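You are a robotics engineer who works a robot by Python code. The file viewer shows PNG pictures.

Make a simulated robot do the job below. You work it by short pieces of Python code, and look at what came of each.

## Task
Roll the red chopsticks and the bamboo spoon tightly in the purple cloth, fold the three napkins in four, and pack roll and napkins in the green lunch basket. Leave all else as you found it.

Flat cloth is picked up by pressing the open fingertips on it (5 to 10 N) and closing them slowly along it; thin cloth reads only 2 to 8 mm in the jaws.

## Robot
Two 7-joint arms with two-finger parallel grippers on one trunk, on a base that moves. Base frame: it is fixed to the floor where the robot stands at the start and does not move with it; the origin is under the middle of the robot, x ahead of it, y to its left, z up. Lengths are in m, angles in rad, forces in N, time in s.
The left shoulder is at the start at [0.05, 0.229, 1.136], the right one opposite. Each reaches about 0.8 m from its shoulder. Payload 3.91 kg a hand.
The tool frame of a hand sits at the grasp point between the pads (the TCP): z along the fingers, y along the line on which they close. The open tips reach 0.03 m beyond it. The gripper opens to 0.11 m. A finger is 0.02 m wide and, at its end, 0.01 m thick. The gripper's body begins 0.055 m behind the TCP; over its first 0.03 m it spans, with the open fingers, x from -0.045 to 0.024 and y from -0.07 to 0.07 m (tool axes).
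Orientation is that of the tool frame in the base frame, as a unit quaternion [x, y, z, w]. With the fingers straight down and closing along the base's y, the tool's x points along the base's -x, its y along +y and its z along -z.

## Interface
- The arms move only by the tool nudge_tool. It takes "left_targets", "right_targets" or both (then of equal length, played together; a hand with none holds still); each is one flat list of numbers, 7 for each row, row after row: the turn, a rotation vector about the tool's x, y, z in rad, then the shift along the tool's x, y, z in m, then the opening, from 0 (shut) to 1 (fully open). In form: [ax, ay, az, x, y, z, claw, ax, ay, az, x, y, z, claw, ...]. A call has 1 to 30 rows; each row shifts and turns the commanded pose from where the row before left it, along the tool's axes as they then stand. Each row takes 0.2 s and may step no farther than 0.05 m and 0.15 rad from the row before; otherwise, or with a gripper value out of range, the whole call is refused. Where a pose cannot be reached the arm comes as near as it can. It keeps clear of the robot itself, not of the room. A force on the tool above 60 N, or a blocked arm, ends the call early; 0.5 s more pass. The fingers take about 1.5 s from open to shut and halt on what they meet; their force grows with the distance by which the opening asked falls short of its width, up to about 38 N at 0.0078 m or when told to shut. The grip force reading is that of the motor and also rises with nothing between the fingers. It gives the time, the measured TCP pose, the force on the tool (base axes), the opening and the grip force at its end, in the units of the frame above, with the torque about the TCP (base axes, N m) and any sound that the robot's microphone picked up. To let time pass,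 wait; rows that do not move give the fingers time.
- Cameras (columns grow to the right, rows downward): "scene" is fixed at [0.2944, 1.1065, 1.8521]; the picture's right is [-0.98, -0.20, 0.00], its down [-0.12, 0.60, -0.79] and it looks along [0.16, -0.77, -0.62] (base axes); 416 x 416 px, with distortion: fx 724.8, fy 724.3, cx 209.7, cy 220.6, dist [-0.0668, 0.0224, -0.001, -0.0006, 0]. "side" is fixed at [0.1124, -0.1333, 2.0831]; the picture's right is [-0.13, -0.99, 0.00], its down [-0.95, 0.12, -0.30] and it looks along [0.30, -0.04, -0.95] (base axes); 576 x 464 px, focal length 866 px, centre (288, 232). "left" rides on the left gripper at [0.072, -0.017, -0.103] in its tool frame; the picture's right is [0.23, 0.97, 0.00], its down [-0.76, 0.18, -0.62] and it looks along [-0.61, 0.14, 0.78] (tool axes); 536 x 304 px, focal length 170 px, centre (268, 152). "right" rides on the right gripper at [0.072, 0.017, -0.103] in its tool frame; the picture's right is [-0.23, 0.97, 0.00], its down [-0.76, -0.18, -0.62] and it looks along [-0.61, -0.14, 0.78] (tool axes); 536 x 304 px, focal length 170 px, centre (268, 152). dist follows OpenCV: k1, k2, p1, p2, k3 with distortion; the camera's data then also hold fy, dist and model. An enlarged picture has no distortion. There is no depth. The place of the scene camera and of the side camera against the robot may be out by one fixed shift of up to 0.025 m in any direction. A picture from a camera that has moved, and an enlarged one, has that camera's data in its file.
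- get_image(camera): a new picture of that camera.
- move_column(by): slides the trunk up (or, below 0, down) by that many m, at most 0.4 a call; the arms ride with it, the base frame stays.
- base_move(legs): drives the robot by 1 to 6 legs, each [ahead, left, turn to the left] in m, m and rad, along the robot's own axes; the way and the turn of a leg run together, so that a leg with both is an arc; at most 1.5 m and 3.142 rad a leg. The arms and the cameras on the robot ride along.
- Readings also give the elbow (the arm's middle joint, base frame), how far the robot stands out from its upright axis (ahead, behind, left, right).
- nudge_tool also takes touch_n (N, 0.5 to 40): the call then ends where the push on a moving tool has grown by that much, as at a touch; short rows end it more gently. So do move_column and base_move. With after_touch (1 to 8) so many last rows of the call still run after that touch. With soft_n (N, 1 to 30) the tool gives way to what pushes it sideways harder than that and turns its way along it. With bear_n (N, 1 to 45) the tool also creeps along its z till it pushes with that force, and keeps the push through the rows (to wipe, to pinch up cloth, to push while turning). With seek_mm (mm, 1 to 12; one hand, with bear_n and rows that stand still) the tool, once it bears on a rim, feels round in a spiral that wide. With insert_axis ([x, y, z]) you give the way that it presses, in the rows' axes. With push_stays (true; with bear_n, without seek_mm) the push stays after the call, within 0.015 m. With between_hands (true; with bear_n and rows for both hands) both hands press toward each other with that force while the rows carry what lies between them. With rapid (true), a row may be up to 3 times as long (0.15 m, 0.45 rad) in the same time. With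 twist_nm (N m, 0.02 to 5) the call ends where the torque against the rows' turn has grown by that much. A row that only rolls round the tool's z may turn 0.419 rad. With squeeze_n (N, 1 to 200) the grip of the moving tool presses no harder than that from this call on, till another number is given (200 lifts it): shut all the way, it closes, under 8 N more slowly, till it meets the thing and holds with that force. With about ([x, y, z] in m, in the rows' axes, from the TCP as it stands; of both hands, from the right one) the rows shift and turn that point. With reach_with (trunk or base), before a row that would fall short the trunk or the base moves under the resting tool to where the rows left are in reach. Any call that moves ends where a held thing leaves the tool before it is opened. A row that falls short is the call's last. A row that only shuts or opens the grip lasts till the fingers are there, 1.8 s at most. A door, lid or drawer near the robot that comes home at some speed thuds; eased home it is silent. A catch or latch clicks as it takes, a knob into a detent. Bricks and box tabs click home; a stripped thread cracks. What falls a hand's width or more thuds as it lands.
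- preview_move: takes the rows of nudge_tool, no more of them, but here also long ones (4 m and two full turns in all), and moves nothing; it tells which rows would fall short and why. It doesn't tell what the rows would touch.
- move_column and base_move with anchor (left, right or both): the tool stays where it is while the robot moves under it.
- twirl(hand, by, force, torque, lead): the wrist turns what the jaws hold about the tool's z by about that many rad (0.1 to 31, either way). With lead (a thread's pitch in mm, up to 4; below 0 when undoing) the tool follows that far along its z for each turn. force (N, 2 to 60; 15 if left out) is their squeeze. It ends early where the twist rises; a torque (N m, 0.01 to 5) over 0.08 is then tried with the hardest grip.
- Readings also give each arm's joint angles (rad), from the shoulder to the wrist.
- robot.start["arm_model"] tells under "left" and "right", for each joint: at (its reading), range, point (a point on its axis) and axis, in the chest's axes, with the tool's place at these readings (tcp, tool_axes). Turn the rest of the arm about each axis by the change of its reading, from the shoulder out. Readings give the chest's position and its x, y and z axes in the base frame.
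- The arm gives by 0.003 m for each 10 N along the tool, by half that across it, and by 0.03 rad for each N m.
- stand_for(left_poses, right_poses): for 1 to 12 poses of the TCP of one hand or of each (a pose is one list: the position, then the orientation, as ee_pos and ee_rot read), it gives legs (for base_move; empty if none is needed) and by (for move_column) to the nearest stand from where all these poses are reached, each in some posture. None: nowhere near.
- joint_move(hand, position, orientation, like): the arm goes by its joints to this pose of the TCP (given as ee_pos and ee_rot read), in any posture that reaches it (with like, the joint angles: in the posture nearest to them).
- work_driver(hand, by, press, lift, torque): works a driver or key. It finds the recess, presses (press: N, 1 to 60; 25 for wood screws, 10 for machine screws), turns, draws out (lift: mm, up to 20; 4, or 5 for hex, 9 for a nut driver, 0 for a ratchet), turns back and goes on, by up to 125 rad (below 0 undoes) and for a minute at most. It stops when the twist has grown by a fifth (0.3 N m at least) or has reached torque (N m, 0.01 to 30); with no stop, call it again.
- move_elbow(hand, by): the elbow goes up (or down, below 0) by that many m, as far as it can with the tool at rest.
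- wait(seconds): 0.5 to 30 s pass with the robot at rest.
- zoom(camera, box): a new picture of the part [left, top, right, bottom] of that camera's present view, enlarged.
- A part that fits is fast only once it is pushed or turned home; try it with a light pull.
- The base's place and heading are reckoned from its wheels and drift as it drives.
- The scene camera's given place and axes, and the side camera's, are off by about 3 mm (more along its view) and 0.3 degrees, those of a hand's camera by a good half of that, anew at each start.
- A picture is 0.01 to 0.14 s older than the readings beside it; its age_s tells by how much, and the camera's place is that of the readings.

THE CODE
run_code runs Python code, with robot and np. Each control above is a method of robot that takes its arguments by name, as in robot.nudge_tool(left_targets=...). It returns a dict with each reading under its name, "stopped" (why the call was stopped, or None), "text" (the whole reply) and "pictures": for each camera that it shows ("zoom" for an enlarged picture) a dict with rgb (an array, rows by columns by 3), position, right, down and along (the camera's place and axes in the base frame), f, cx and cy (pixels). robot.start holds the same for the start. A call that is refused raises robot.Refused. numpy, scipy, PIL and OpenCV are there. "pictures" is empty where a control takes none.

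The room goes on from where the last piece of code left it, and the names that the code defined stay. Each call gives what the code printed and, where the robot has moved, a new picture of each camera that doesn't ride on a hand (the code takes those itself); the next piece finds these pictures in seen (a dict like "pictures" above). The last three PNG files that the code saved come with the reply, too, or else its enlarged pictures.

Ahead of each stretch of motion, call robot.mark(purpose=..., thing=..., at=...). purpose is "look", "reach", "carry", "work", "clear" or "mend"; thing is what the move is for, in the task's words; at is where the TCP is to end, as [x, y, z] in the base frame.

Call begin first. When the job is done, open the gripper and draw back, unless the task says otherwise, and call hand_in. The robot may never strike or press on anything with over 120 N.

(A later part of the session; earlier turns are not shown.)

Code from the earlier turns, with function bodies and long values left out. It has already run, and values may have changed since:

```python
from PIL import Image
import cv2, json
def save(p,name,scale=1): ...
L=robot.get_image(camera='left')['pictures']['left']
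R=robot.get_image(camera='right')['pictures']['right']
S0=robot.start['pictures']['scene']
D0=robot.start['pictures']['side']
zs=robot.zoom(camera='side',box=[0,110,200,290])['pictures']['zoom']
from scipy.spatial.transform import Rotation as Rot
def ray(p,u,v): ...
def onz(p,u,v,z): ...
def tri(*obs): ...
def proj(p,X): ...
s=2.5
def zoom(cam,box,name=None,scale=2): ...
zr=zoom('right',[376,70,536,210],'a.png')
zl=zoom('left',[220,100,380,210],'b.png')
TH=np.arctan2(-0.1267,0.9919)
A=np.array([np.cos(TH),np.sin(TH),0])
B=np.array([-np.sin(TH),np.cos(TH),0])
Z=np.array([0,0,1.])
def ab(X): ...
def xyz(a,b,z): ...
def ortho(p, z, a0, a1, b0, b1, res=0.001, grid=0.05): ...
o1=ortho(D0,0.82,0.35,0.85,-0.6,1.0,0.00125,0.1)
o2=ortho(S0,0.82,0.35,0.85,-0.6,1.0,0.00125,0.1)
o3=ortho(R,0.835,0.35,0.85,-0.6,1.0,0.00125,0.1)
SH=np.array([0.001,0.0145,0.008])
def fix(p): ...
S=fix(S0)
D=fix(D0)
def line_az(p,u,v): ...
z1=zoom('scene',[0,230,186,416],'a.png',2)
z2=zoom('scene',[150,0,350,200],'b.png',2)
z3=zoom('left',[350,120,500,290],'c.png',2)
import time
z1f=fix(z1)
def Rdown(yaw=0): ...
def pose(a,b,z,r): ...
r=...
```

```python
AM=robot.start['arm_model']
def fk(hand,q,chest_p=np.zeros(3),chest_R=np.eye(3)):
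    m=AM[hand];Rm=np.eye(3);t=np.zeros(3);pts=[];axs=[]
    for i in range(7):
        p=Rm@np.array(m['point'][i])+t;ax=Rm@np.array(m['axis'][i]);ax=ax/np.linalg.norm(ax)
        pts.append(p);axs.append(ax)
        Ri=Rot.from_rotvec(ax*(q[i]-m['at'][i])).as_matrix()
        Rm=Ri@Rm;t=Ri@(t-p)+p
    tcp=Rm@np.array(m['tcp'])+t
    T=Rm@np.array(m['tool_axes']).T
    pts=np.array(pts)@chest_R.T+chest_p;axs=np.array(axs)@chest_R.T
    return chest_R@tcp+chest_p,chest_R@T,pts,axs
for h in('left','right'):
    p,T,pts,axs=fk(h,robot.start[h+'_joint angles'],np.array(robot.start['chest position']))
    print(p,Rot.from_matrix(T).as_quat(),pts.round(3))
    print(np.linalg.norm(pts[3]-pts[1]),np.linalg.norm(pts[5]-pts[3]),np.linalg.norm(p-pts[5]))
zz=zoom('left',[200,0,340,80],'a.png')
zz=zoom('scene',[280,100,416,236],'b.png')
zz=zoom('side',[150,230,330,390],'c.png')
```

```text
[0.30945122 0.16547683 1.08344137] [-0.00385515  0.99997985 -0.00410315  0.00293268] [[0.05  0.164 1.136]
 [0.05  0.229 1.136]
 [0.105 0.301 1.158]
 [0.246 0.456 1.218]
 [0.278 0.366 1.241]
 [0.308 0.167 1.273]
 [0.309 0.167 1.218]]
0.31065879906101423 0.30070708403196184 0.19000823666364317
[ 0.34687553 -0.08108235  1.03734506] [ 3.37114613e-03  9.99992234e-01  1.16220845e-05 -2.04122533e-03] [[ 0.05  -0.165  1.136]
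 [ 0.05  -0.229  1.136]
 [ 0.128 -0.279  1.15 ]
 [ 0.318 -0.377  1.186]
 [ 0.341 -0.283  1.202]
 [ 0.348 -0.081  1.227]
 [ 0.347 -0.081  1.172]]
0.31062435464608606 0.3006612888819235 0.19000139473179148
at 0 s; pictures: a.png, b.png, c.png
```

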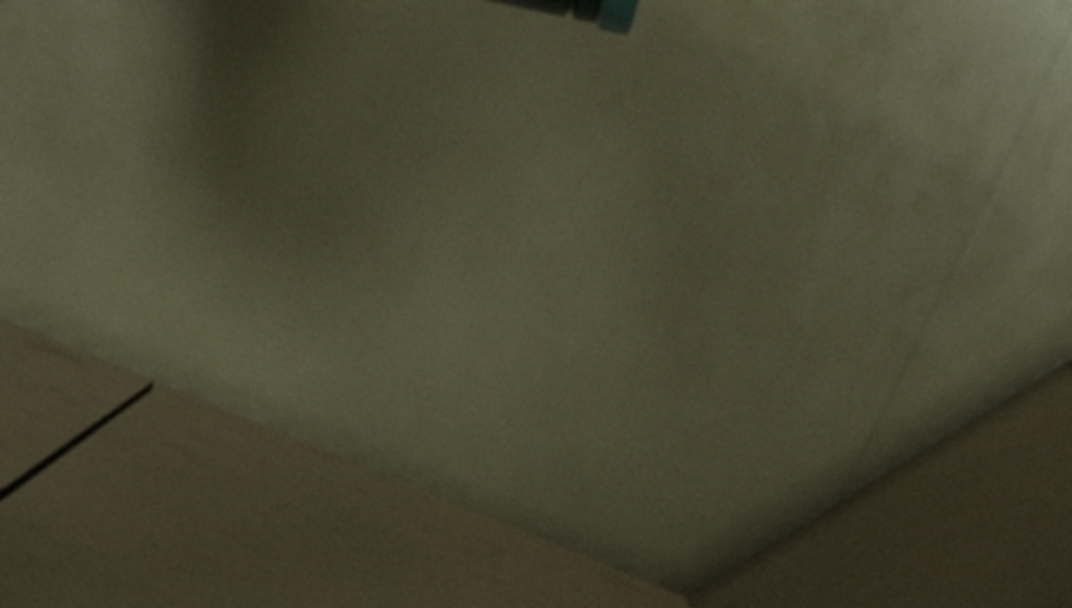

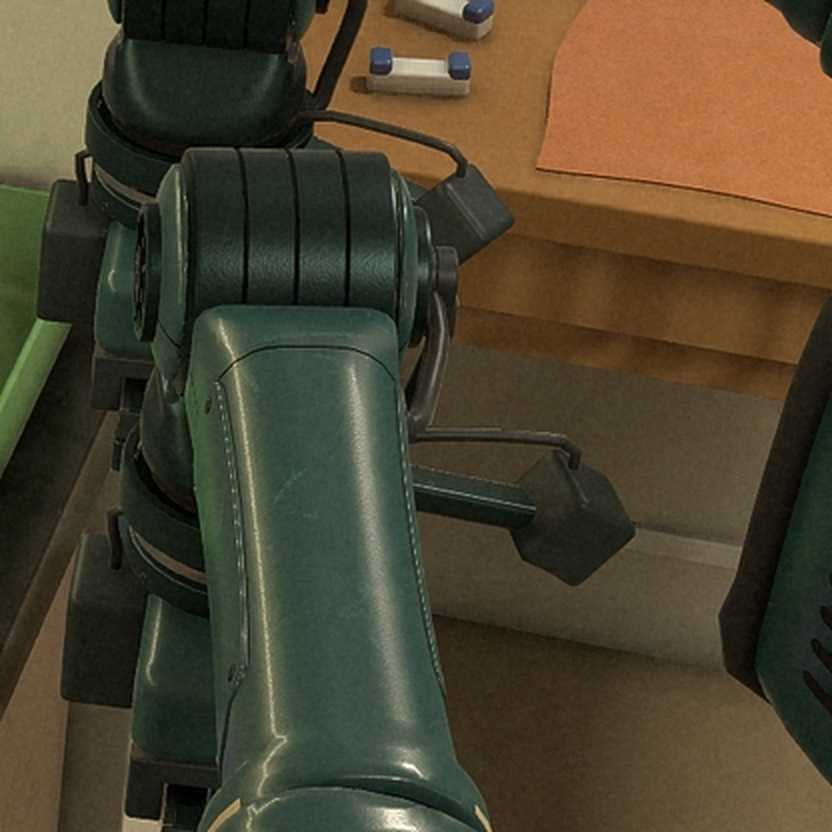

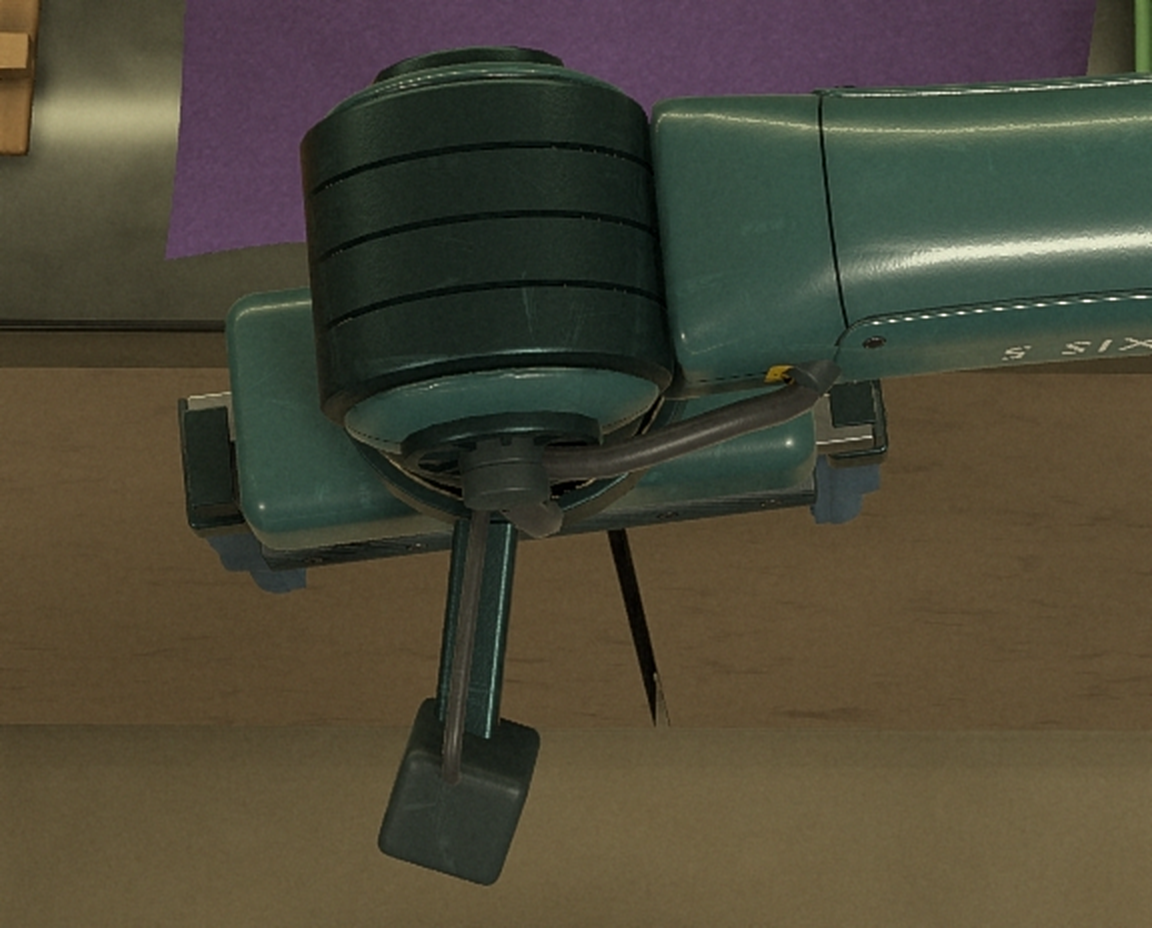

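```python
for u,v in [(560,903),(645,903)]:
    print(tri((L,565/2,5/2),(D,u/2,v/2)))
za=fix(zoom('side',[60,130,170,280],'a.png'))
zb=fix(zoom('scene',[110,250,230,335],'b.png'))
zc=zoom('right',[130,90,410,200],'c.png')
```

```text
(array([0.2   , 0.0111, 1.4079]), [0.1375, 0.1375])
(array([ 0.2008, -0.0047,  2.207 ]), [0.1432, 0.1432])
at 0 s; pictures: a.png, b.png, c.png
```

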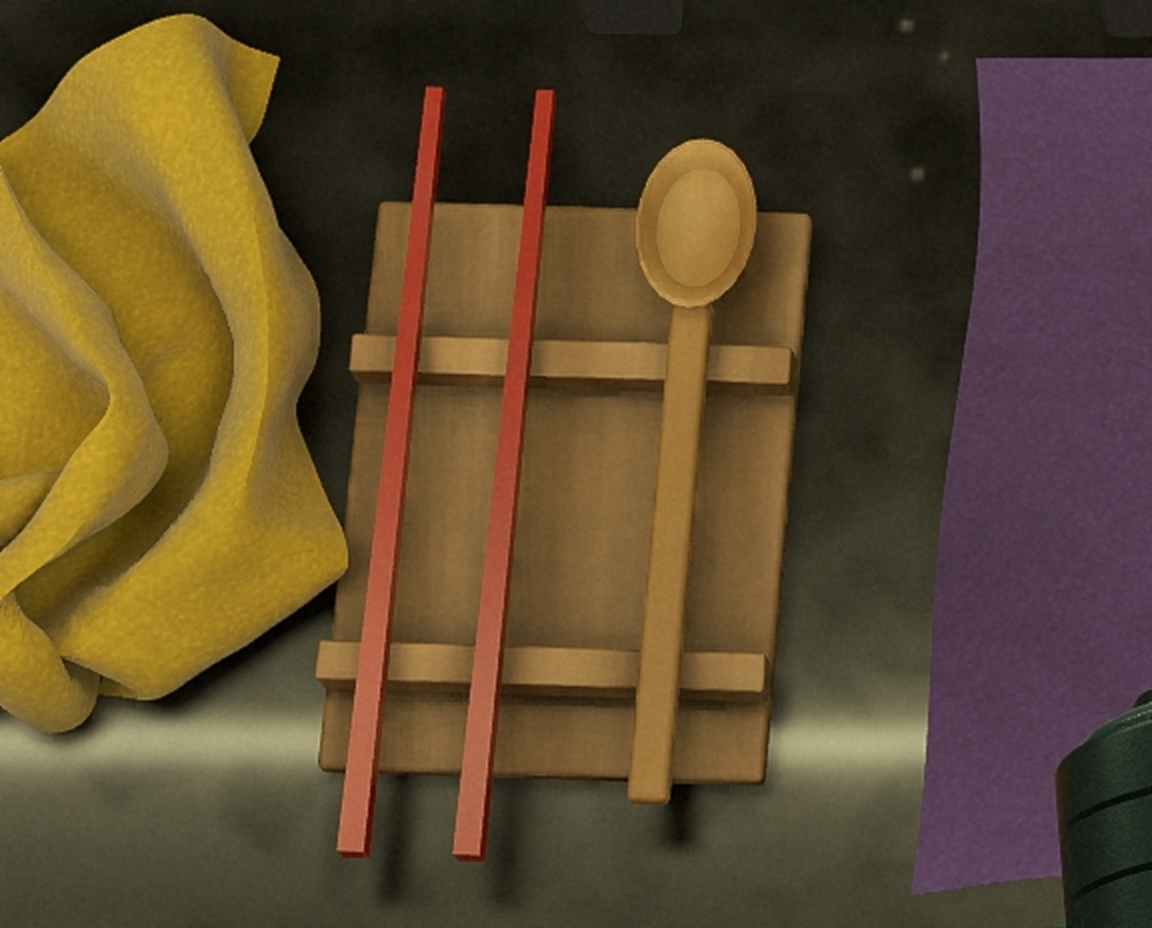

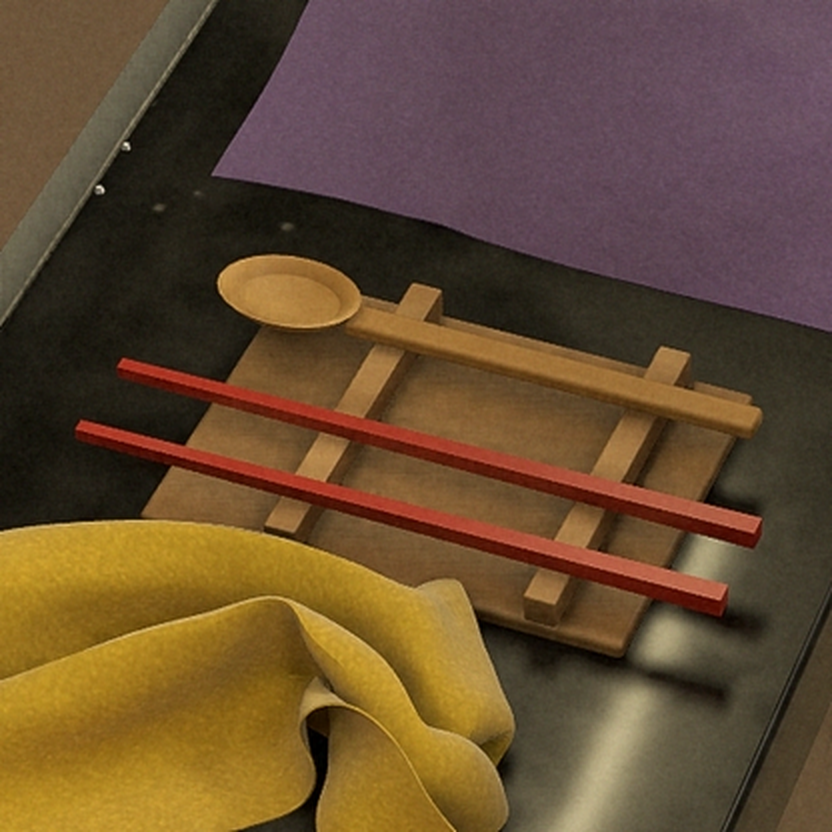

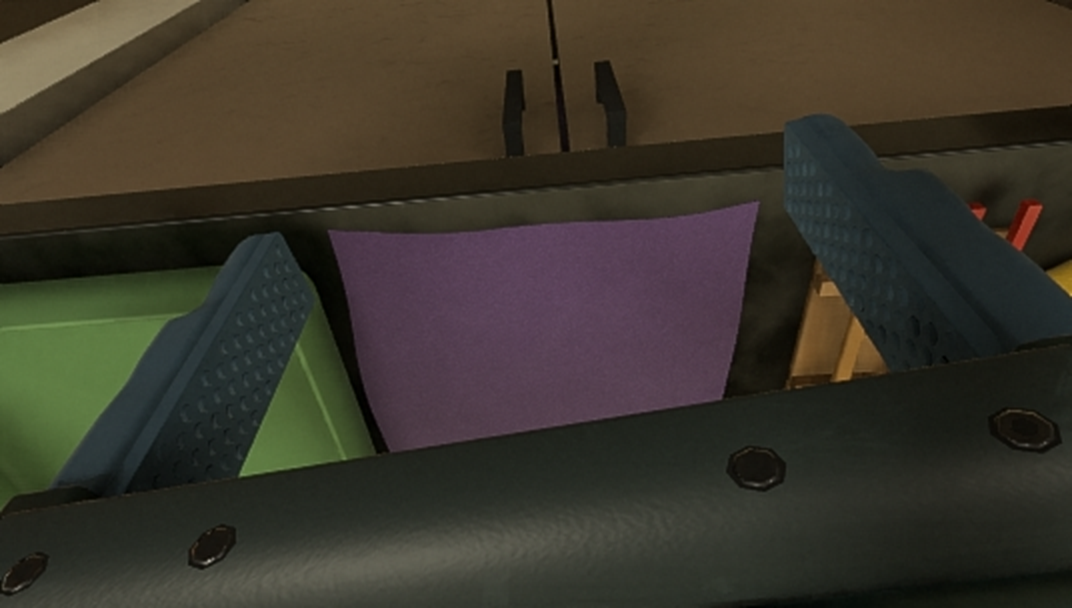

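```python
P={}
for nm,(a_,b_) in dict(c1far=((434,87),(80,422)),c1near=((352,852),(726,590)),c2far=((545,90),(123,360)),c2near=((468,855),(760,522)),spnear=((649,798),(760,413)),bowl=((696,223),(290,291))).items():
    X,e=tri((za,a_[0]/2,a_[1]/2),(zb,b_[0]/2,b_[1]/2));P[nm]=ab(X);print(nm,ab(X).round(4),e)
for nm,(a_,b_) in dict(rail_far_r=((793,349),(426,286)),rail_near_r=((767,673),(675,350)),rail_near_l=((317,660),(542,600)),plate_nl=((319,770),(627,655)),clothFL=((976,58),(211,176))).items():
    X,e=tri((za,a_[0]/2,a_[1]/2),(zb,b_[0]/2,b_[1]/2));print(nm,ab(X).round(4),e)
def ik_all(hand,p,Rm,chest_p,chest_R,q0=None,n=1,iters=60,seed=0):
    lo,hi=np.array(AM[hand]['range']).T;rng=np.random.default_rng(seed);out=[]
    for k in range(n):
        q=np.array(q0,float) if (k==0 and q0 is not None) else lo+(hi-lo)*rng.random(7)
        for it in range(iters):
            t,T,pts,axs=fk(hand,q,chest_p,chest_R)
            e=np.r_[p-t,0.3*Rot.from_matrix(Rm@T.T).as_rotvec()]
            if np.linalg.norm(e)<3e-4:break
            J=np.vstack([np.cross(axs,t-pts).T,0.3*axs.T])
            free=np.ones(7,bool)
            for _ in range(3):
                Jf=J*free;dq=Jf.T@np.linalg.solve(Jf@Jf.T+1e-4*np.eye(6),e)
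                bad=((q+dq<lo)&(dq<0))|((q+dq>hi)&(dq>0))
                if not (bad&free).any():break
                free&=~bad
            dq*=min(1,0.4/ (np.abs(dq).max()+1e-9));q=np.clip(q+dq,lo,hi)
        out.append((np.linalg.norm(e),q,pts))
    return out
RC=Rot.from_rotvec([0,0,TH])
def Rt(yaw=0,tilt_b=0,tilt_a=0):
    # fingers down, yaw about z; then tilt_b: wrist leans to +a ; tilt_a: wrist leans to +b
    return RC*Rot.from_rotvec([-tilt_a,0,0])*Rot.from_rotvec([0,tilt_b,0])*Rot.from_rotvec([0,0,yaw])*Rot.from_quat([0,1,0,0])
rad=np.radians
def chest(a0,b0,zc,hd=0): return xyz(a0,b0,zc),Rot.from_rotvec([0,0,TH+hd]).as_matrix()
for a0,zc in [(0.05,1.136),(0.10,1.136),(0.10,1.05),(0.10,1.25),(0.14,1.136)]:
    cp,cR=chest(a0,-0.03,zc)
    for hand,yaw,b in(('left',-np.pi/2,0.01),('right',np.pi/2,-0.10)):
        q=robot.start[hand+'_joint angles'];res=[]
        for th in (0,25,50,25,0,-25,-50,-75,-90):
            r=Rt(yaw,rad(th));p=xyz(0.48,b,0.868)-0.02*r.as_matrix()[:,2]
            e,q,pts=ik_all(hand,p,r.as_matrix(),cp,cR,q)[0]
            res.append((th,round(e,3),q.round(1).tolist(),ab(pts[3]).round(2).tolist()))
        print(a0,zc,hand)
        for i in (0,2,6,7,8):print('   ',res[i])
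```

```text
c1far [0.6586 0.2013 0.8461] [0.0002, 0.0002]
c1near [0.4589 0.2071 0.8478] [0.0007, 0.0007]
c2far [0.6575 0.1732 0.8464] [0.0004, 0.0004]
c2near [0.4579 0.1791 0.8484] [0.0007, 0.0007]
spnear [0.4719 0.1365 0.8483] [0.0008, 0.0008]
bowl [0.6205 0.1328 0.8497] [0.0003, 0.0003]
rail_far_r [0.5884 0.1083 0.8411] [0.0021, 0.0021]
rail_near_r [0.5063 0.1109 0.8404] [0.0003, 0.0003]
rail_near_l [0.509  0.2209 0.8409] [0.0008, 0.0008]
plate_nl [0.4841 0.2215 0.8281] [0.0014, 0.0014]
clothFL [0.6749 0.0679 0.8268] [0.0002, 0.0002]
0.05 1.136 left
    (0, np.float64(0.36), [2.0, 0.0, -1.4, 2.5, -1.1, 1.7, -1.7], [0.39, 0.19, 1.26])
    (50, np.float64(0.498), [2.0, 0.1, -1.4, 2.4, -1.1, 1.7, -1.7], [0.39, 0.19, 1.26])
    (-50, np.float64(0.0), [1.6, 0.3, -2.1, 2.2, -2.6, 1.6, -2.5], [0.4, 0.26, 1.14])
    (-75, np.float64(0.084), [1.6, 0.0, -2.1, 2.1, -2.6, 1.9, -2.4], [0.41, 0.19, 1.14])
    (-90, np.float64(0.139), [1.7, -0.0, -2.1, 2.1, -2.6, 1.9, -2.4], [0.41, 0.17, 1.16])
0.05 1.136 right
    (0, np.float64(0.356), [1.7, 0.1, -1.5, 2.5, -1.3, 1.7, -1.6], [0.41, -0.26, 1.19])
    (50, np.float64(0.478), [1.7, 0.1, -1.4, 2.5, -1.3, 1.7, -1.6], [0.41, -0.27, 1.19])
    (-50, np.float64(0.0), [1.8, 0.2, -2.3, 2.2, -2.6, 1.4, -2.4], [0.4, -0.31, 1.2])
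    (-75, np.float64(0.103), [1.9, 0.2, -2.3, 2.3, -2.6, 1.6, -2.3], [0.39, -0.31, 1.22])
    (-90, np.float64(0.145), [1.9, -0.0, -2.3, 2.1, -2.6, 1.6, -2.2], [0.4, -0.24, 1.22])
0.1 1.136 left
    (0, np.float64(0.223), [1.8, 0.1, -1.7, 2.3, -1.5, 1.7, -2.1], [0.45, 0.2, 1.2])
    (50, np.float64(0.401), [1.8, 0.2, -1.6, 2.3, -1.5, 1.7, -2.1], [0.45, 0.23, 1.2])
    (-50, np.float64(0.0), [1.6, 0.2, -2.1, 2.3, -2.6, 1.7, -2.4], [0.46, 0.24, 1.14])
    (-75, np.float64(0.11), [1.8, 0.2, -2.1, 2.3, -2.6, 1.7, -2.4], [0.45, 0.24, 1.18])
    (-90, np.float64(0.17), [1.8, 0.0, -2.1, 2.2, -2.6, 1.7, -2.4], [0.45, 0.19, 1.2])
0.1 1.136 right
    (0, np.float64(0.313), [1.7, -0.1, -1.5, 2.5, -1.3, 1.7, -1.6], [0.45, -0.21, 1.19])
    (50, np.float64(0.449), [1.7, 0.1, -1.4, 2.5, -1.3, 1.7, -1.6], [0.46, -0.26, 1.19])
    (-50, np.float64(0.0), [1.5, 0.3, -2.1, 2.4, -2.7, 1.7, -2.5], [0.45, -0.35, 1.11])
    (-75, np.float64(0.107), [1.7, 0.3, -2.1, 2.3, -2.7, 1.7, -2.5], [0.45, -0.32, 1.15])
    (-90, np.float64(0.171), [1.7, 0.2, -2.1, 2.2, -2.7, 1.7, -2.5], [0.46, -0.31, 1.17])
0.1 1.05 left
    (0, np.float64(0.269), [2.0, -0.1, -1.6, 2.5, -1.6, 1.7, -1.7], [0.43, 0.15, 1.16])
    (50, np.float64(0.474), [2.0, -0.0, -1.5, 2.5, -1.6, 1.7, -1.7], [0.44, 0.17, 1.17])
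    (-50, np.float64(0.0), [1.9, 0.2, -2.0, 2.4, -2.3, 1.6, -2.4], [0.44, 0.25, 1.14])
    (-75, np.float64(0.0), [2.0, -0.2, -2.3, 2.4, -2.5, 1.9, -1.9], [0.43, 0.13, 1.15])
    (-90, np.float64(0.061), [2.0, -0.2, -2.3, 2.3, -2.6, 1.9, -2.0], [0.43, 0.13, 1.17])
0.1 1.05 right
    (0, np.float64(0.31), [1.7, 0.2, -1.3, 2.5, -1.3, 1.7, -1.6], [0.45, -0.29, 1.11])
    (50, np.float64(0.434), [1.7, 0.2, -1.3, 2.5, -1.3, 1.7, -1.6], [0.45, -0.29, 1.11])
    (-50, np.float64(0.0), [1.6, 0.4, -1.8, 2.5, -2.5, 1.8, -2.7], [0.44, -0.37, 1.06])
    (-75, np.float64(0.0), [2.0, -0.2, -2.4, 2.5, -2.5, 1.9, -1.8], [0.43, -0.19, 1.17])
    (-90, np.float64(0.061), [2.1, -0.2, -2.4, 2.4, -2.6, 1.9, -1.9], [0.42, -0.19, 1.18])
0.1 1.25 left
    (0, np.float64(0.265), [1.7, -0.1, -1.9, 2.2, -1.5, 1.6, -2.1], [0.46, 0.16, 1.28])
    (50, np.float64(0.417), [1.7, 0.1, -1.7, 2.3, -1.5, 1.6, -2.1], [0.46, 0.22, 1.29])
    (-50, np.float64(0.0), [1.5, 0.0, -2.4, 2.0, -2.8, 1.6, -2.2], [0.46, 0.19, 1.2])
    (-75, np.float64(0.065), [1.3, -0.2, -2.4, 1.9, -2.8, 2.0, -2.1], [0.44, 0.13, 1.17])
    (-90, np.float64(0.117), [1.3, -0.2, -2.4, 1.8, -2.8, 2.0, -2.1], [0.44, 0.11, 1.17])
0.1 1.25 right
    (0, np.float64(0.357), [1.7, -0.2, -1.7, 2.5, -1.3, 1.7, -1.6], [0.45, -0.18, 1.3])
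    (50, np.float64(0.489), [1.7, 0.0, -1.5, 2.5, -1.3, 1.7, -1.6], [0.46, -0.25, 1.31])
    (-50, np.float64(0.11), [1.6, 0.4, -2.2, 2.2, -2.4, 1.4, -2.6], [0.45, -0.35, 1.25])
    (-75, np.float64(0.162), [1.5, -0.2, -2.2, 2.1, -2.4, 2.0, -2.2], [0.45, -0.2, 1.22])
    (-90, np.float64(0.211), [1.6, -0.2, -2.2, 2.0, -2.4, 2.0, -2.2], [0.45, -0.18, 1.24])
0.14 1.136 left
    (0, np.float64(0.102), [1.5, 0.3, -1.7, 2.3, -1.9, 1.6, -2.5], [0.49, 0.27, 1.11])
    (50, np.float64(0.258), [1.5, 0.3, -1.8, 2.2, -1.5, 1.4, -2.5], [0.49, 0.28, 1.12])
    (-50, np.float64(0.0), [1.9, -0.2, -2.3, 2.4, -2.4, 1.6, -2.0], [0.48, 0.14, 1.22])
    (-75, np.float64(0.097), [2.0, -0.2, -2.5, 2.3, -2.7, 1.6, -1.9], [0.48, 0.14, 1.24])
    (-90, np.float64(0.157), [2.0, -0.2, -2.5, 2.3, -2.7, 1.6, -1.9], [0.47, 0.14, 1.25])
0.14 1.136 right
    (0, np.float64(0.282), [1.7, -0.2, -1.5, 2.5, -1.3, 1.7, -1.6], [0.49, -0.19, 1.19])
    (50, np.float64(0.428), [1.7, -0.0, -1.4, 2.5, -1.3, 1.7, -1.6], [0.49, -0.23, 1.19])
    (-50, np.float64(0.0), [1.6, 0.2, -2.2, 2.5, -2.7, 1.8, -2.3], [0.5, -0.31, 1.13])
    (-75, np.float64(0.107), [1.7, 0.2, -2.2, 2.4, -2.7, 1.8, -2.3], [0.49, -0.31, 1.18])
    (-90, np.float64(0.164), [1.8, 0.0, -2.2, 2.3, -2.7, 1.8, -2.3], [0.5, -0.25, 1.19])
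at 0 s; pictures: none, as the robot has not moved
```

```python
from scipy.optimize import least_squares
def _rod(ax,t):
    K=np.array([[0,-ax[2],ax[1]],[ax[2],0,-ax[0]],[-ax[1],ax[0],0]]);return np.eye(3)+np.sin(t)*K+(1-np.cos(t))*K@K
_M={h:dict(p=np.array(AM[h]['point']),a=np.array(AM[h]['axis'])/np.linalg.norm(AM[h]['axis'],axis=1)[:,None],at=np.array(AM[h]['at']),tcp=np.array(AM[h]['tcp']),T=Rot.from_matrix(np.array(AM[h]['tool_axes']).T).as_matrix()) for h in AM}
def fk(hand,q,chest_p=np.zeros(3),chest_R=np.eye(3)):
    m=_M[hand];Rm=chest_R;t=np.array(chest_p,float);pts=np.zeros((7,3));axs=np.zeros((7,3))
    for i in range(7):
        p=Rm@m['p'][i]+t;ax=Rm@m['a'][i];pts[i]=p;axs[i]=ax
        Ri=_rod(ax,q[i]-m['at'][i]);Rm=Ri@Rm;t=Ri@(t-p)+p
    return Rm@m['tcp']+t,Rm@m['T'],pts,axs
def ik(hand,p,Rm,cp,cR,q0,wmid=0.004,wq=0.002,elbow=None,we=0.01):
    lo,hi=np.array(AM[hand]['range']).T;q0=np.clip(q0,lo+0.03,hi-0.03);mid=(lo+hi)/2;half=(hi-lo)/2
    def f(q):
        t,T,pts,axs=fk(hand,q,cp,cR)
        r=np.r_[p-t,0.3*Rot.from_matrix(Rm@T.T).as_rotvec(),wq*(q-q0),wmid*((q-mid)/half)**3]
        if elbow is not None:r=np.r_[r,we*(pts[3]-elbow)]
        return r
    s=least_squares(f,q0,bounds=(lo+0.02,hi-0.02),max_nfev=80)
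    return float(np.linalg.norm(s.fun[:6])),s.x,fk(hand,s.x,cp,cR)[2]
t0=time.time()
for a0,zc in [(0.02,1.136),(0.06,1.136),(0.06,1.0),(0.10,1.136),(0.10,1.0)]:
    cp,cR=chest(a0,-0.03,zc)
    for hand,yaw,b in(('left',-np.pi/2,0.01),):
        q=np.array(robot.start[hand+'_joint angles']);res=[]
        for th in (0,25,50,25,0,-25,-50,-75,-90):
            r=Rt(yaw,rad(th));p=xyz(0.48,b,0.868)-0.02*r.as_matrix()[:,2]
            e,q,pts=ik(hand,p,r.as_matrix(),cp,cR,q)
            res.append((th,round(e,3),q.round(1).tolist(),ab(pts[3]).round(2).tolist()))
        print(a0,zc,hand)
        for i in (0,1,2,5,6,7,8):print('   ',res[i])
print(time.time()-t0)
```

```text
0.02 1.136 left
    (0, 0.079, [1.9, 0.2, -2.2, 1.9, -1.6, 0.9, -3.0], [0.36, 0.25, 1.23])
    (25, 0.15, [1.2, 0.3, -1.3, 1.7, -1.6, 1.9, -3.0], [0.36, 0.26, 1.04])
    (50, 0.175, [1.1, 0.2, -1.1, 1.4, -1.3, 2.0, -3.0], [0.35, 0.26, 1.01])
    (-25, 0.0, [1.9, 0.3, -2.2, 1.9, -1.9, 1.0, -2.9], [0.36, 0.26, 1.22])
    (-50, 0.0, [1.8, 0.2, -2.3, 2.1, -2.5, 1.3, -2.4], [0.37, 0.23, 1.2])
    (-75, 0.0, [1.7, -0.1, -2.5, 2.0, -2.8, 1.7, -2.1], [0.38, 0.16, 1.16])
    (-90, 0.031, [1.6, -0.2, -2.5, 1.9, -2.8, 2.0, -2.0], [0.37, 0.13, 1.13])
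0.06 1.136 left
    (0, 0.058, [1.9, 0.3, -2.1, 1.9, -1.6, 1.0, -3.0], [0.4, 0.26, 1.22])
    (25, 0.124, [1.2, 0.3, -1.2, 1.7, -1.6, 1.9, -3.0], [0.39, 0.27, 1.02])
    (50, 0.149, [1.1, 0.3, -1.1, 1.5, -1.3, 2.0, -3.0], [0.38, 0.26, 1.0])
    (-25, 0.0, [1.9, 0.3, -2.1, 2.1, -2.0, 1.1, -2.8], [0.4, 0.26, 1.22])
    (-50, 0.0, [1.8, 0.1, -2.3, 2.2, -2.5, 1.4, -2.3], [0.41, 0.22, 1.2])
    (-75, 0.0, [1.7, -0.2, -2.5, 2.1, -2.8, 1.9, -2.0], [0.41, 0.14, 1.16])
    (-90, 0.038, [1.6, -0.2, -2.5, 2.0, -2.8, 2.0, -2.0], [0.41, 0.12, 1.14])
0.06 1.0 left
    (0, 0.069, [1.5, 0.3, -1.3, 1.9, -1.6, 1.9, -3.0], [0.41, 0.28, 0.99])
    (25, 0.096, [1.4, 0.3, -1.1, 1.7, -1.3, 2.0, -3.0], [0.41, 0.27, 0.96])
    (50, 0.116, [1.3, 0.3, -1.1, 1.5, -1.0, 2.0, -3.0], [0.41, 0.27, 0.93])
    (-25, 0.006, [2.2, 0.3, -2.0, 2.1, -1.6, 1.2, -3.0], [0.35, 0.28, 1.17])
    (-50, 0.0, [2.2, 0.2, -2.1, 2.3, -2.1, 1.3, -2.5], [0.36, 0.25, 1.17])
    (-75, 0.0, [2.2, -0.1, -2.3, 2.4, -2.5, 1.7, -2.1], [0.37, 0.16, 1.17])
    (-90, 0.0, [2.1, -0.3, -2.4, 2.3, -2.6, 2.0, -1.9], [0.37, 0.1, 1.13])
0.1 1.136 left
    (0, 0.035, [1.8, 0.3, -2.1, 2.0, -1.6, 1.1, -3.0], [0.44, 0.27, 1.21])
    (25, 0.098, [1.1, 0.3, -1.2, 1.8, -1.6, 1.9, -3.0], [0.42, 0.27, 1.01])
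    (50, 0.124, [1.0, 0.3, -1.1, 1.6, -1.3, 2.0, -3.0], [0.42, 0.26, 0.99])
    (-25, 0.0, [1.9, 0.3, -2.1, 2.2, -2.0, 1.2, -2.7], [0.44, 0.26, 1.21])
    (-50, 0.0, [1.8, 0.0, -2.3, 2.3, -2.5, 1.5, -2.2], [0.45, 0.19, 1.2])
    (-75, 0.0, [1.7, -0.3, -2.5, 2.2, -2.7, 2.0, -1.9], [0.45, 0.11, 1.15])
    (-90, 0.057, [1.7, -0.4, -2.5, 2.1, -2.6, 2.0, -1.8], [0.43, 0.07, 1.17])
0.1 1.0 left
    (0, 0.041, [1.4, 0.3, -1.2, 2.0, -1.6, 2.0, -3.0], [0.45, 0.28, 0.97])
    (25, 0.068, [1.4, 0.3, -1.1, 1.8, -1.2, 2.0, -3.0], [0.45, 0.27, 0.95])
    (50, 0.088, [1.3, 0.3, -1.1, 1.6, -0.9, 2.0, -3.0], [0.44, 0.27, 0.93])
    (-25, 0.0, [1.9, 0.4, -1.7, 2.2, -1.7, 1.5, -2.9], [0.42, 0.31, 1.1])
    (-50, 0.0, [2.2, 0.2, -2.0, 2.4, -2.1, 1.5, -2.4], [0.41, 0.25, 1.17])
    (-75, 0.0, [2.2, -0.2, -2.2, 2.5, -2.4, 1.8, -1.9], [0.4, 0.13, 1.17])
    (-90, 0.011, [2.2, -0.4, -2.4, 2.4, -2.4, 2.0, -1.7], [0.39, 0.07, 1.15])
0.9740462303161621
at 0 s; pictures: none, as the robot has not moved
```

```python
def Rroll(hand,th,lean=20):
    s=1 if hand=='left' else -1
    # camera inward, wrist leaning outward by lean, whole turned by th about the roll's axis (b)
    return RC*Rot.from_rotvec([0,rad(th),0])*Rot.from_rotvec([-s*rad(lean),0,0])*Rot.from_rotvec([0,0,s*np.pi/2])*Rot.from_quat([0,1,0,0])
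print(ab(Rroll('left',0).as_matrix().T).round(2),ab(Rroll('right',30).as_matrix().T).round(2))
for a0,zc in [(0.02,1.136),(0.06,1.136),(0.06,1.0),(0.10,1.136),(0.10,1.0),(0.06,0.92)]:
    cp,cR=chest(a0,-0.03,zc)
    for hand,b in(('left',0.01),):
        q=np.array(robot.start[hand+'_joint angles']);res=[]
        for th in (0,25,50,25,0,-25,-50,-75,-90):
            r=Rroll(hand,th);p=xyz(0.48,b,0.868)-0.02*r.as_matrix()[:,2]
            e,q,pts=ik(hand,p,r.as_matrix(),cp,cR,q)
            res.append((th,round(e,3),q.round(1).tolist(),ab(pts[3]).round(2).tolist()))
        print(a0,zc,hand)
        for i in (0,1,2,5,6,7,8):print('   ',res[i])
```

```text
[[-0.   -0.94  0.34]
 [-1.    0.   -0.  ]
 [ 0.   -0.34 -0.94]] [[ 0.17  0.94  0.3 ]
 [ 0.87  0.   -0.5 ]
 [-0.47  0.34 -0.81]]
0.02 1.136 left
    (0, 0.0, [1.4, 0.6, -1.6, 1.7, -1.5, 1.2, -0.5], [0.34, 0.35, 1.1])
    (25, 0.0, [1.4, 0.4, -1.6, 1.3, -1.1, 1.4, -0.7], [0.36, 0.3, 1.09])
    (50, 0.0, [1.4, 0.1, -1.7, 0.7, -0.8, 1.8, -0.8], [0.37, 0.22, 1.07])
    (-25, 0.0, [1.3, 0.7, -1.6, 2.0, -2.2, 1.1, -0.2], [0.32, 0.37, 1.08])
    (-50, 0.013, [1.4, 0.7, -1.8, 2.2, -2.8, 1.1, 0.2], [0.32, 0.37, 1.08])
    (-75, 0.07, [1.9, -0.2, -2.5, 2.2, -2.8, 1.5, 1.2], [0.36, 0.14, 1.22])
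    (-90, 0.099, [1.8, -0.3, -2.5, 2.1, -2.8, 1.8, 1.1], [0.36, 0.11, 1.19])
0.06 1.136 left
    (0, 0.0, [1.4, 0.6, -1.6, 1.9, -1.6, 1.2, -0.3], [0.37, 0.36, 1.09])
    (25, 0.0, [1.4, 0.5, -1.6, 1.5, -1.2, 1.4, -0.6], [0.39, 0.32, 1.08])
    (50, 0.0, [1.4, 0.3, -1.7, 1.0, -0.8, 1.7, -0.7], [0.41, 0.27, 1.07])
    (-25, 0.0, [1.3, 0.7, -1.6, 2.2, -2.3, 1.1, -0.0], [0.35, 0.38, 1.07])
    (-50, 0.021, [1.7, 0.5, -2.2, 2.3, -2.8, 1.2, 0.6], [0.39, 0.33, 1.16])
    (-75, 0.062, [1.9, -0.2, -2.5, 2.3, -2.8, 1.7, 1.2], [0.4, 0.12, 1.21])
    (-90, 0.09, [1.8, -0.3, -2.5, 2.2, -2.8, 2.0, 1.2], [0.4, 0.1, 1.18])
0.06 1.0 left
    (0, 0.0, [1.8, 0.6, -1.6, 1.9, -1.3, 1.3, -0.3], [0.37, 0.36, 1.05])
    (25, 0.0, [1.7, 0.5, -1.6, 1.5, -0.9, 1.5, -0.5], [0.39, 0.33, 1.04])
    (50, 0.0, [1.6, 0.3, -1.7, 1.1, -0.6, 1.8, -0.6], [0.41, 0.28, 1.02])
    (-25, 0.0, [1.8, 0.7, -1.6, 2.2, -1.8, 1.2, -0.1], [0.36, 0.38, 1.05])
    (-50, 0.0, [1.7, 0.7, -1.7, 2.4, -2.5, 1.3, 0.2], [0.36, 0.38, 1.02])
    (-75, 0.017, [2.4, -0.2, -2.5, 2.5, -2.8, 1.4, 1.4], [0.33, 0.13, 1.21])
    (-90, 0.032, [2.2, -0.3, -2.5, 2.5, -2.8, 1.8, 1.3], [0.35, 0.1, 1.17])
0.1 1.136 left
    (0, 0.0, [1.4, 0.7, -1.6, 2.0, -1.7, 1.2, -0.2], [0.4, 0.37, 1.09])
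    (25, 0.0, [1.4, 0.5, -1.6, 1.7, -1.2, 1.4, -0.4], [0.42, 0.34, 1.08])
    (50, 0.0, [1.3, 0.4, -1.7, 1.3, -0.8, 1.6, -0.6], [0.44, 0.3, 1.07])
    (-25, 0.0, [1.3, 0.7, -1.6, 2.3, -2.4, 1.2, 0.1], [0.39, 0.38, 1.06])
    (-50, 0.022, [2.1, -0.0, -2.5, 2.4, -2.8, 1.2, 1.3], [0.43, 0.17, 1.26])
    (-75, 0.054, [1.8, -0.3, -2.5, 2.3, -2.8, 1.8, 1.3], [0.44, 0.11, 1.2])
    (-90, 0.085, [1.8, -0.3, -2.5, 2.3, -2.8, 2.0, 1.2], [0.44, 0.09, 1.18])
0.1 1.0 left
    (0, 0.0, [1.8, 0.7, -1.6, 2.0, -1.3, 1.3, -0.2], [0.4, 0.37, 1.05])
    (25, 0.0, [1.7, 0.6, -1.6, 1.7, -0.9, 1.4, -0.4], [0.42, 0.35, 1.04])
    (50, 0.0, [1.6, 0.4, -1.7, 1.4, -0.6, 1.7, -0.5], [0.44, 0.31, 1.02])
    (-25, 0.0, [1.8, 0.7, -1.6, 2.3, -1.8, 1.2, 0.1], [0.39, 0.38, 1.05])
    (-50, 0.017, [1.8, 0.6, -1.7, 2.5, -2.4, 1.4, 0.3], [0.41, 0.36, 1.05])
    (-75, 0.032, [2.3, -0.2, -2.5, 2.5, -2.8, 1.6, 1.4], [0.38, 0.12, 1.19])
    (-90, 0.021, [2.1, -0.3, -2.5, 2.5, -2.8, 2.0, 1.4], [0.4, 0.09, 1.14])
0.06 0.92 left
    (0, 0.0, [2.0, 0.6, -1.6, 1.8, -1.1, 1.4, -0.4], [0.36, 0.35, 1.02])
    (25, 0.0, [1.9, 0.5, -1.6, 1.4, -0.7, 1.6, -0.5], [0.38, 0.32, 1.01])
    (50, 0.0, [1.8, 0.3, -1.7, 1.1, -0.4, 1.9, -0.5], [0.4, 0.28, 0.98])
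    (-25, 0.0, [2.0, 0.7, -1.6, 2.1, -1.5, 1.2, -0.1], [0.34, 0.38, 1.02])
    (-50, 0.0, [1.9, 0.7, -1.6, 2.4, -2.1, 1.3, 0.1], [0.35, 0.38, 1.01])
    (-75, 0.018, [1.9, 0.6, -1.8, 2.5, -2.8, 1.5, 0.3], [0.37, 0.36, 0.99])
    (-90, 0.02, [2.6, -0.2, -2.5, 2.5, -2.8, 1.6, 1.4], [0.29, 0.12, 1.16])
at 0 s; pictures: none, as the robot has not moved
```

```python
t0=time.time()
for lean in (15,25):
  for a0 in (0.0,0.04,0.08):
    for zc in (0.85,0.92,1.0):
        cp,cR=chest(a0,-0.045,zc);hand='left';b=0.02
        out=[]
        for seq in ((0,20,40,50,55,60),(0,-20,-40,-50,-60,-65,-70,-75,-80,-85,-90)):
            q=np.array([1.9,0.6,-1.6,1.9,-1.3,1.3,-0.3]);last=None
            for th in seq:
                r=Rroll(hand,th,lean);p=xyz(0.48,b,0.875)-0.018*r.as_matrix()[:,2]
                e,q,pts=ik(hand,p,r.as_matrix(),cp,cR,q,wmid=0.002)
                if e>0.001:break
                last=(th,q.round(1).tolist(),ab(pts[3]).round(2).tolist())
            out.append(last)
        print(lean,a0,zc,out)
print(time.time()-t0)
```

```text
15 0.0 0.85 [(20, [2.0, 0.3, -1.6, 1.0, -0.8, 1.9, -0.7], [0.32, 0.25, 0.98]), (-85, [2.0, 0.7, -1.8, 2.4, -2.8, 1.4, 0.2], [0.28, 0.37, 0.95])]
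15 0.0 0.92 [(40, [1.9, 0.2, -2.0, 0.8, -0.5, 2.0, -0.8], [0.34, 0.22, 1.02]), (-75, [1.8, 0.7, -1.7, 2.4, -2.8, 1.4, 0.2], [0.29, 0.37, 0.96])]
15 0.0 1.0 [(40, [1.7, 0.2, -1.7, 0.9, -0.8, 1.9, -0.7], [0.35, 0.23, 1.03]), (-65, [1.6, 0.7, -1.8, 2.3, -2.8, 1.3, 0.2], [0.3, 0.37, 1.01])]
15 0.04 0.85 [(40, [2.1, 0.2, -2.0, 1.0, -0.3, 2.0, -0.6], [0.36, 0.24, 0.99]), (-75, [2.0, 0.7, -1.7, 2.5, -2.5, 1.4, 0.2], [0.31, 0.37, 0.96])]
15 0.04 0.92 [(50, [1.9, 0.2, -2.0, 0.9, -0.3, 2.0, -0.7], [0.38, 0.24, 1.01]), (-65, [1.9, 0.7, -1.7, 2.5, -2.5, 1.4, 0.2], [0.33, 0.37, 1.0])]
15 0.04 1.0 [(55, [1.7, 0.2, -1.8, 0.9, -0.5, 2.0, -0.6], [0.4, 0.24, 1.02]), (-65, [1.8, 0.7, -1.9, 2.5, -2.8, 1.4, 0.4], [0.34, 0.36, 1.05])]
15 0.08 0.85 [(50, [2.0, 0.3, -1.9, 1.1, -0.3, 2.0, -0.5], [0.4, 0.26, 0.98]), (-60, [2.2, 0.7, -1.6, 2.5, -2.0, 1.4, 0.1], [0.33, 0.37, 0.99])]
15 0.08 0.92 [(60, [1.8, 0.3, -1.8, 1.1, -0.3, 2.0, -0.5], [0.42, 0.27, 0.99]), (-50, [2.0, 0.7, -1.6, 2.5, -2.1, 1.4, 0.2], [0.35, 0.37, 1.03])]
15 0.08 1.0 [(60, [1.7, 0.3, -1.8, 1.1, -0.5, 1.9, -0.5], [0.43, 0.27, 1.02]), (-40, [1.8, 0.7, -1.7, 2.4, -2.1, 1.3, 0.2], [0.37, 0.37, 1.06])]
25 0.0 0.85 [(40, [2.0, 0.2, -1.9, 0.8, -0.3, 2.0, -0.7], [0.33, 0.23, 0.97]), (-80, [1.7, 0.9, -1.4, 2.4, -2.7, 1.1, -0.1], [0.27, 0.41, 0.87])]
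25 0.0 0.92 [(50, [1.9, 0.2, -2.1, 0.7, -0.2, 2.0, -0.7], [0.35, 0.22, 1.0]), (-75, [1.4, 0.9, -1.4, 2.4, -2.8, 1.1, -0.2], [0.27, 0.4, 0.89])]
25 0.0 1.0 [(55, [1.7, 0.2, -1.9, 0.7, -0.4, 2.0, -0.8], [0.36, 0.22, 1.02]), (-65, [1.2, 0.8, -1.3, 2.3, -2.8, 1.1, -0.2], [0.26, 0.4, 0.91])]
25 0.04 0.85 [(50, [1.9, 0.3, -1.7, 1.0, -0.4, 2.0, -0.4], [0.38, 0.27, 0.94]), (-75, [1.8, 0.9, -1.5, 2.5, -2.5, 1.2, -0.0], [0.3, 0.41, 0.9])]
25 0.04 0.92 [(60, [1.7, 0.3, -1.7, 1.0, -0.3, 2.0, -0.5], [0.39, 0.26, 0.96]), (-65, [1.7, 0.9, -1.5, 2.5, -2.6, 1.2, -0.0], [0.3, 0.41, 0.94])]
25 0.04 1.0 [(60, [1.6, 0.3, -1.7, 1.0, -0.4, 1.9, -0.6], [0.39, 0.27, 1.0]), (-60, [1.4, 0.9, -1.5, 2.5, -2.8, 1.2, -0.0], [0.3, 0.41, 0.97])]
25 0.08 0.85 [(60, [1.8, 0.4, -1.6, 1.2, -0.2, 1.9, -0.3], [0.41, 0.29, 0.93]), (-60, [2.0, 0.9, -1.4, 2.5, -2.1, 1.2, -0.0], [0.32, 0.41, 0.94])]
25 0.08 0.92 [(60, [1.7, 0.5, -1.7, 1.2, -0.3, 1.9, -0.4], [0.41, 0.3, 0.96]), (-50, [1.9, 0.9, -1.5, 2.5, -2.1, 1.2, 0.0], [0.34, 0.41, 0.98])]
25 0.08 1.0 [(60, [1.6, 0.5, -1.7, 1.2, -0.5, 1.8, -0.5], [0.42, 0.3, 1.0]), (-40, [1.7, 0.9, -1.6, 2.5, -2.2, 1.1, 0.0], [0.34, 0.41, 1.02])]
4.256188154220581
at 0 s; pictures: none, as the robot has not moved
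```

```python
from scipy.spatial.transform import Slerp
from scipy.interpolate import PchipInterpolator
ST={'r':robot.start}
OPEN={'left':1.0,'right':1.0}
def upd(r):
    if 'left_ee_pos' in r: ST['r']=r
    return r
def cur(h):
    r=ST['r'];return np.array(r[h+'_ee_pos']),Rot.from_quat(r[h+'_ee_rot'])
def tip(h):
    p,r=cur(h);return ab(p+0.03*r.as_matrix()[:,2])
def rep(r=None,hands=('left','right')):
    r=r or ST['r']
    print('t',r['time_s'],'stopped:',r['stopped'])
    for h in hands:
        p=np.array(r[h+'_ee_pos']);M=Rot.from_quat(r[h+'_ee_rot']).as_matrix()
        print(' ',h,'tip',ab(p+0.03*M[:,2]).round(4),'x',ab(M[:,0]).round(2),'z',ab(M[:,2]).round(2),'w',r[h+'_grip_width'],'gf',r[h+'_grasp_force'],'F',r[h+'_wrist_force'],'\n      q',np.round(r[h+'_joint angles'],2).tolist(),'elbow',ab(r[h+'_elbow']).round(2))
    extra=[l for l in r['text'].split('\n') if not any(l.startswith(k) for k in('time_s','left_','right_','trunk travel','robot x','stands out','chest'))]
    if extra:print('  ',extra)
robot.mark(purpose='reach',thing='red chopsticks',at=xyz(0.55,0.19,0.87).tolist())
r=upd(robot.base_move(legs=[[0.036,-0.033,-0.123]]));rep(r);print(r['robot x, y, heading'])
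r=upd(robot.move_column(by=-0.13));rep(r);print(r['chest position'],r['trunk travel left (down, up)'])
```

```text
t 1.2 stopped: None
  left tip [0.3473 0.1363 1.0532] x [-1.   -0.01 -0.  ] z [ 0.   -0.01 -1.  ] w 0.11 gf 0.1 F [-0.1, -0.4, -0.3] 
      q [1.96, 0.88, -1.46, 2.25, -1.12, 1.72, -1.72] elbow [0.28 0.43 1.22]
  right tip [ 0.3856 -0.1105  1.0069] x [-1.  0.  0.] z [-0. -0. -1.] w 0.11 gf 0.0 F [0.5, -0.5, -0.3] 
      q [1.74, 0.56, -1.44, 2.08, -1.33, 1.69, -1.6] elbow [ 0.36 -0.41  1.19]
[0.0327, -0.0376, -0.121]
t 3.4 stopped: None
  left tip [0.3471 0.1366 0.924 ] x [-1.   -0.01 -0.01] z [ 0.01 -0.01 -1.  ] w 0.11 gf 0.1 F [0.3, 0.1, 0.0] 
      q [1.96, 0.88, -1.45, 2.25, -1.12, 1.72, -1.72] elbow [0.28 0.43 1.09]
  right tip [ 0.3854 -0.1102  0.8777] x [-1.  0.  0.] z [-0. -0. -1.] w 0.11 gf 0.0 F [0.2, -0.3, 0.0] 
      q [1.74, 0.56, -1.44, 2.08, -1.33, 1.7, -1.6] elbow [ 0.36 -0.41  1.06]
[0.0344, -0.0353, 1.0061] [-0.226, 0.277]
at 3 s; pictures: scene, side
```

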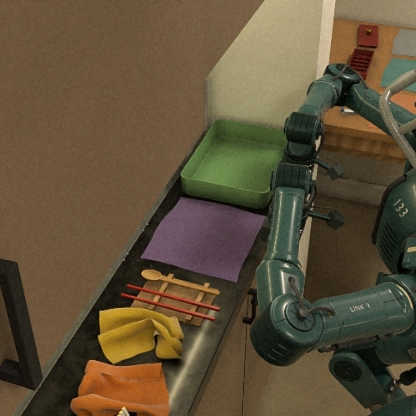

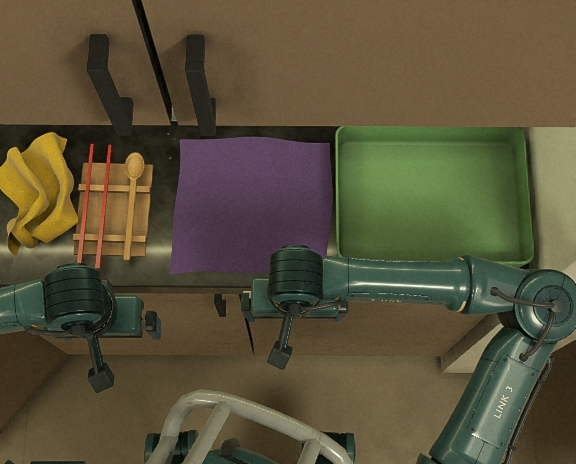

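```python
def pic(c):
    p=robot.get_image(camera=c)['pictures'][c]
    return fix(p) if c in('scene','side') else p
L=pic('left');R=pic('right');D=pic('side');S=pic('scene')
Image.fromarray(np.vstack([cv2.resize(L['rgb'],None,fx=2,fy=2,interpolation=cv2.INTER_CUBIC),cv2.resize(R['rgb'],None,fx=2,fy=2,interpolation=cv2.INTER_CUBIC)])).save('a.png')
zp=fix(zoom('side',[400,200,576,400],'b.png'))
print(proj(zp,ST['r']['right_elbow'])*2,[ (proj(zp,xyz(0.42,-0.478,z))*2).round() for z in (0,0.83,1.06)])
zf=fix(zoom('side',[100,270,360,370],'c.png'))
for h in ('left','right'):
    p,r=cur(h);M=r.as_matrix()
    print(h,[(proj(zf,p+M@np.array([0,s*0.06,0.03]))*2).round() for s in(-1,1)])
```

```text
[[969.40853002 480.88151888]] [array([[538., 810.]]), array([[981., 447.]]), array([[1220.,  252.]])]
left [array([[247., 520.]]), array([[-143.,  524.]])]
right [array([[1040.,  431.]]), array([[668., 431.]])]
at 3 s; pictures: a.png, b.png, c.png
```

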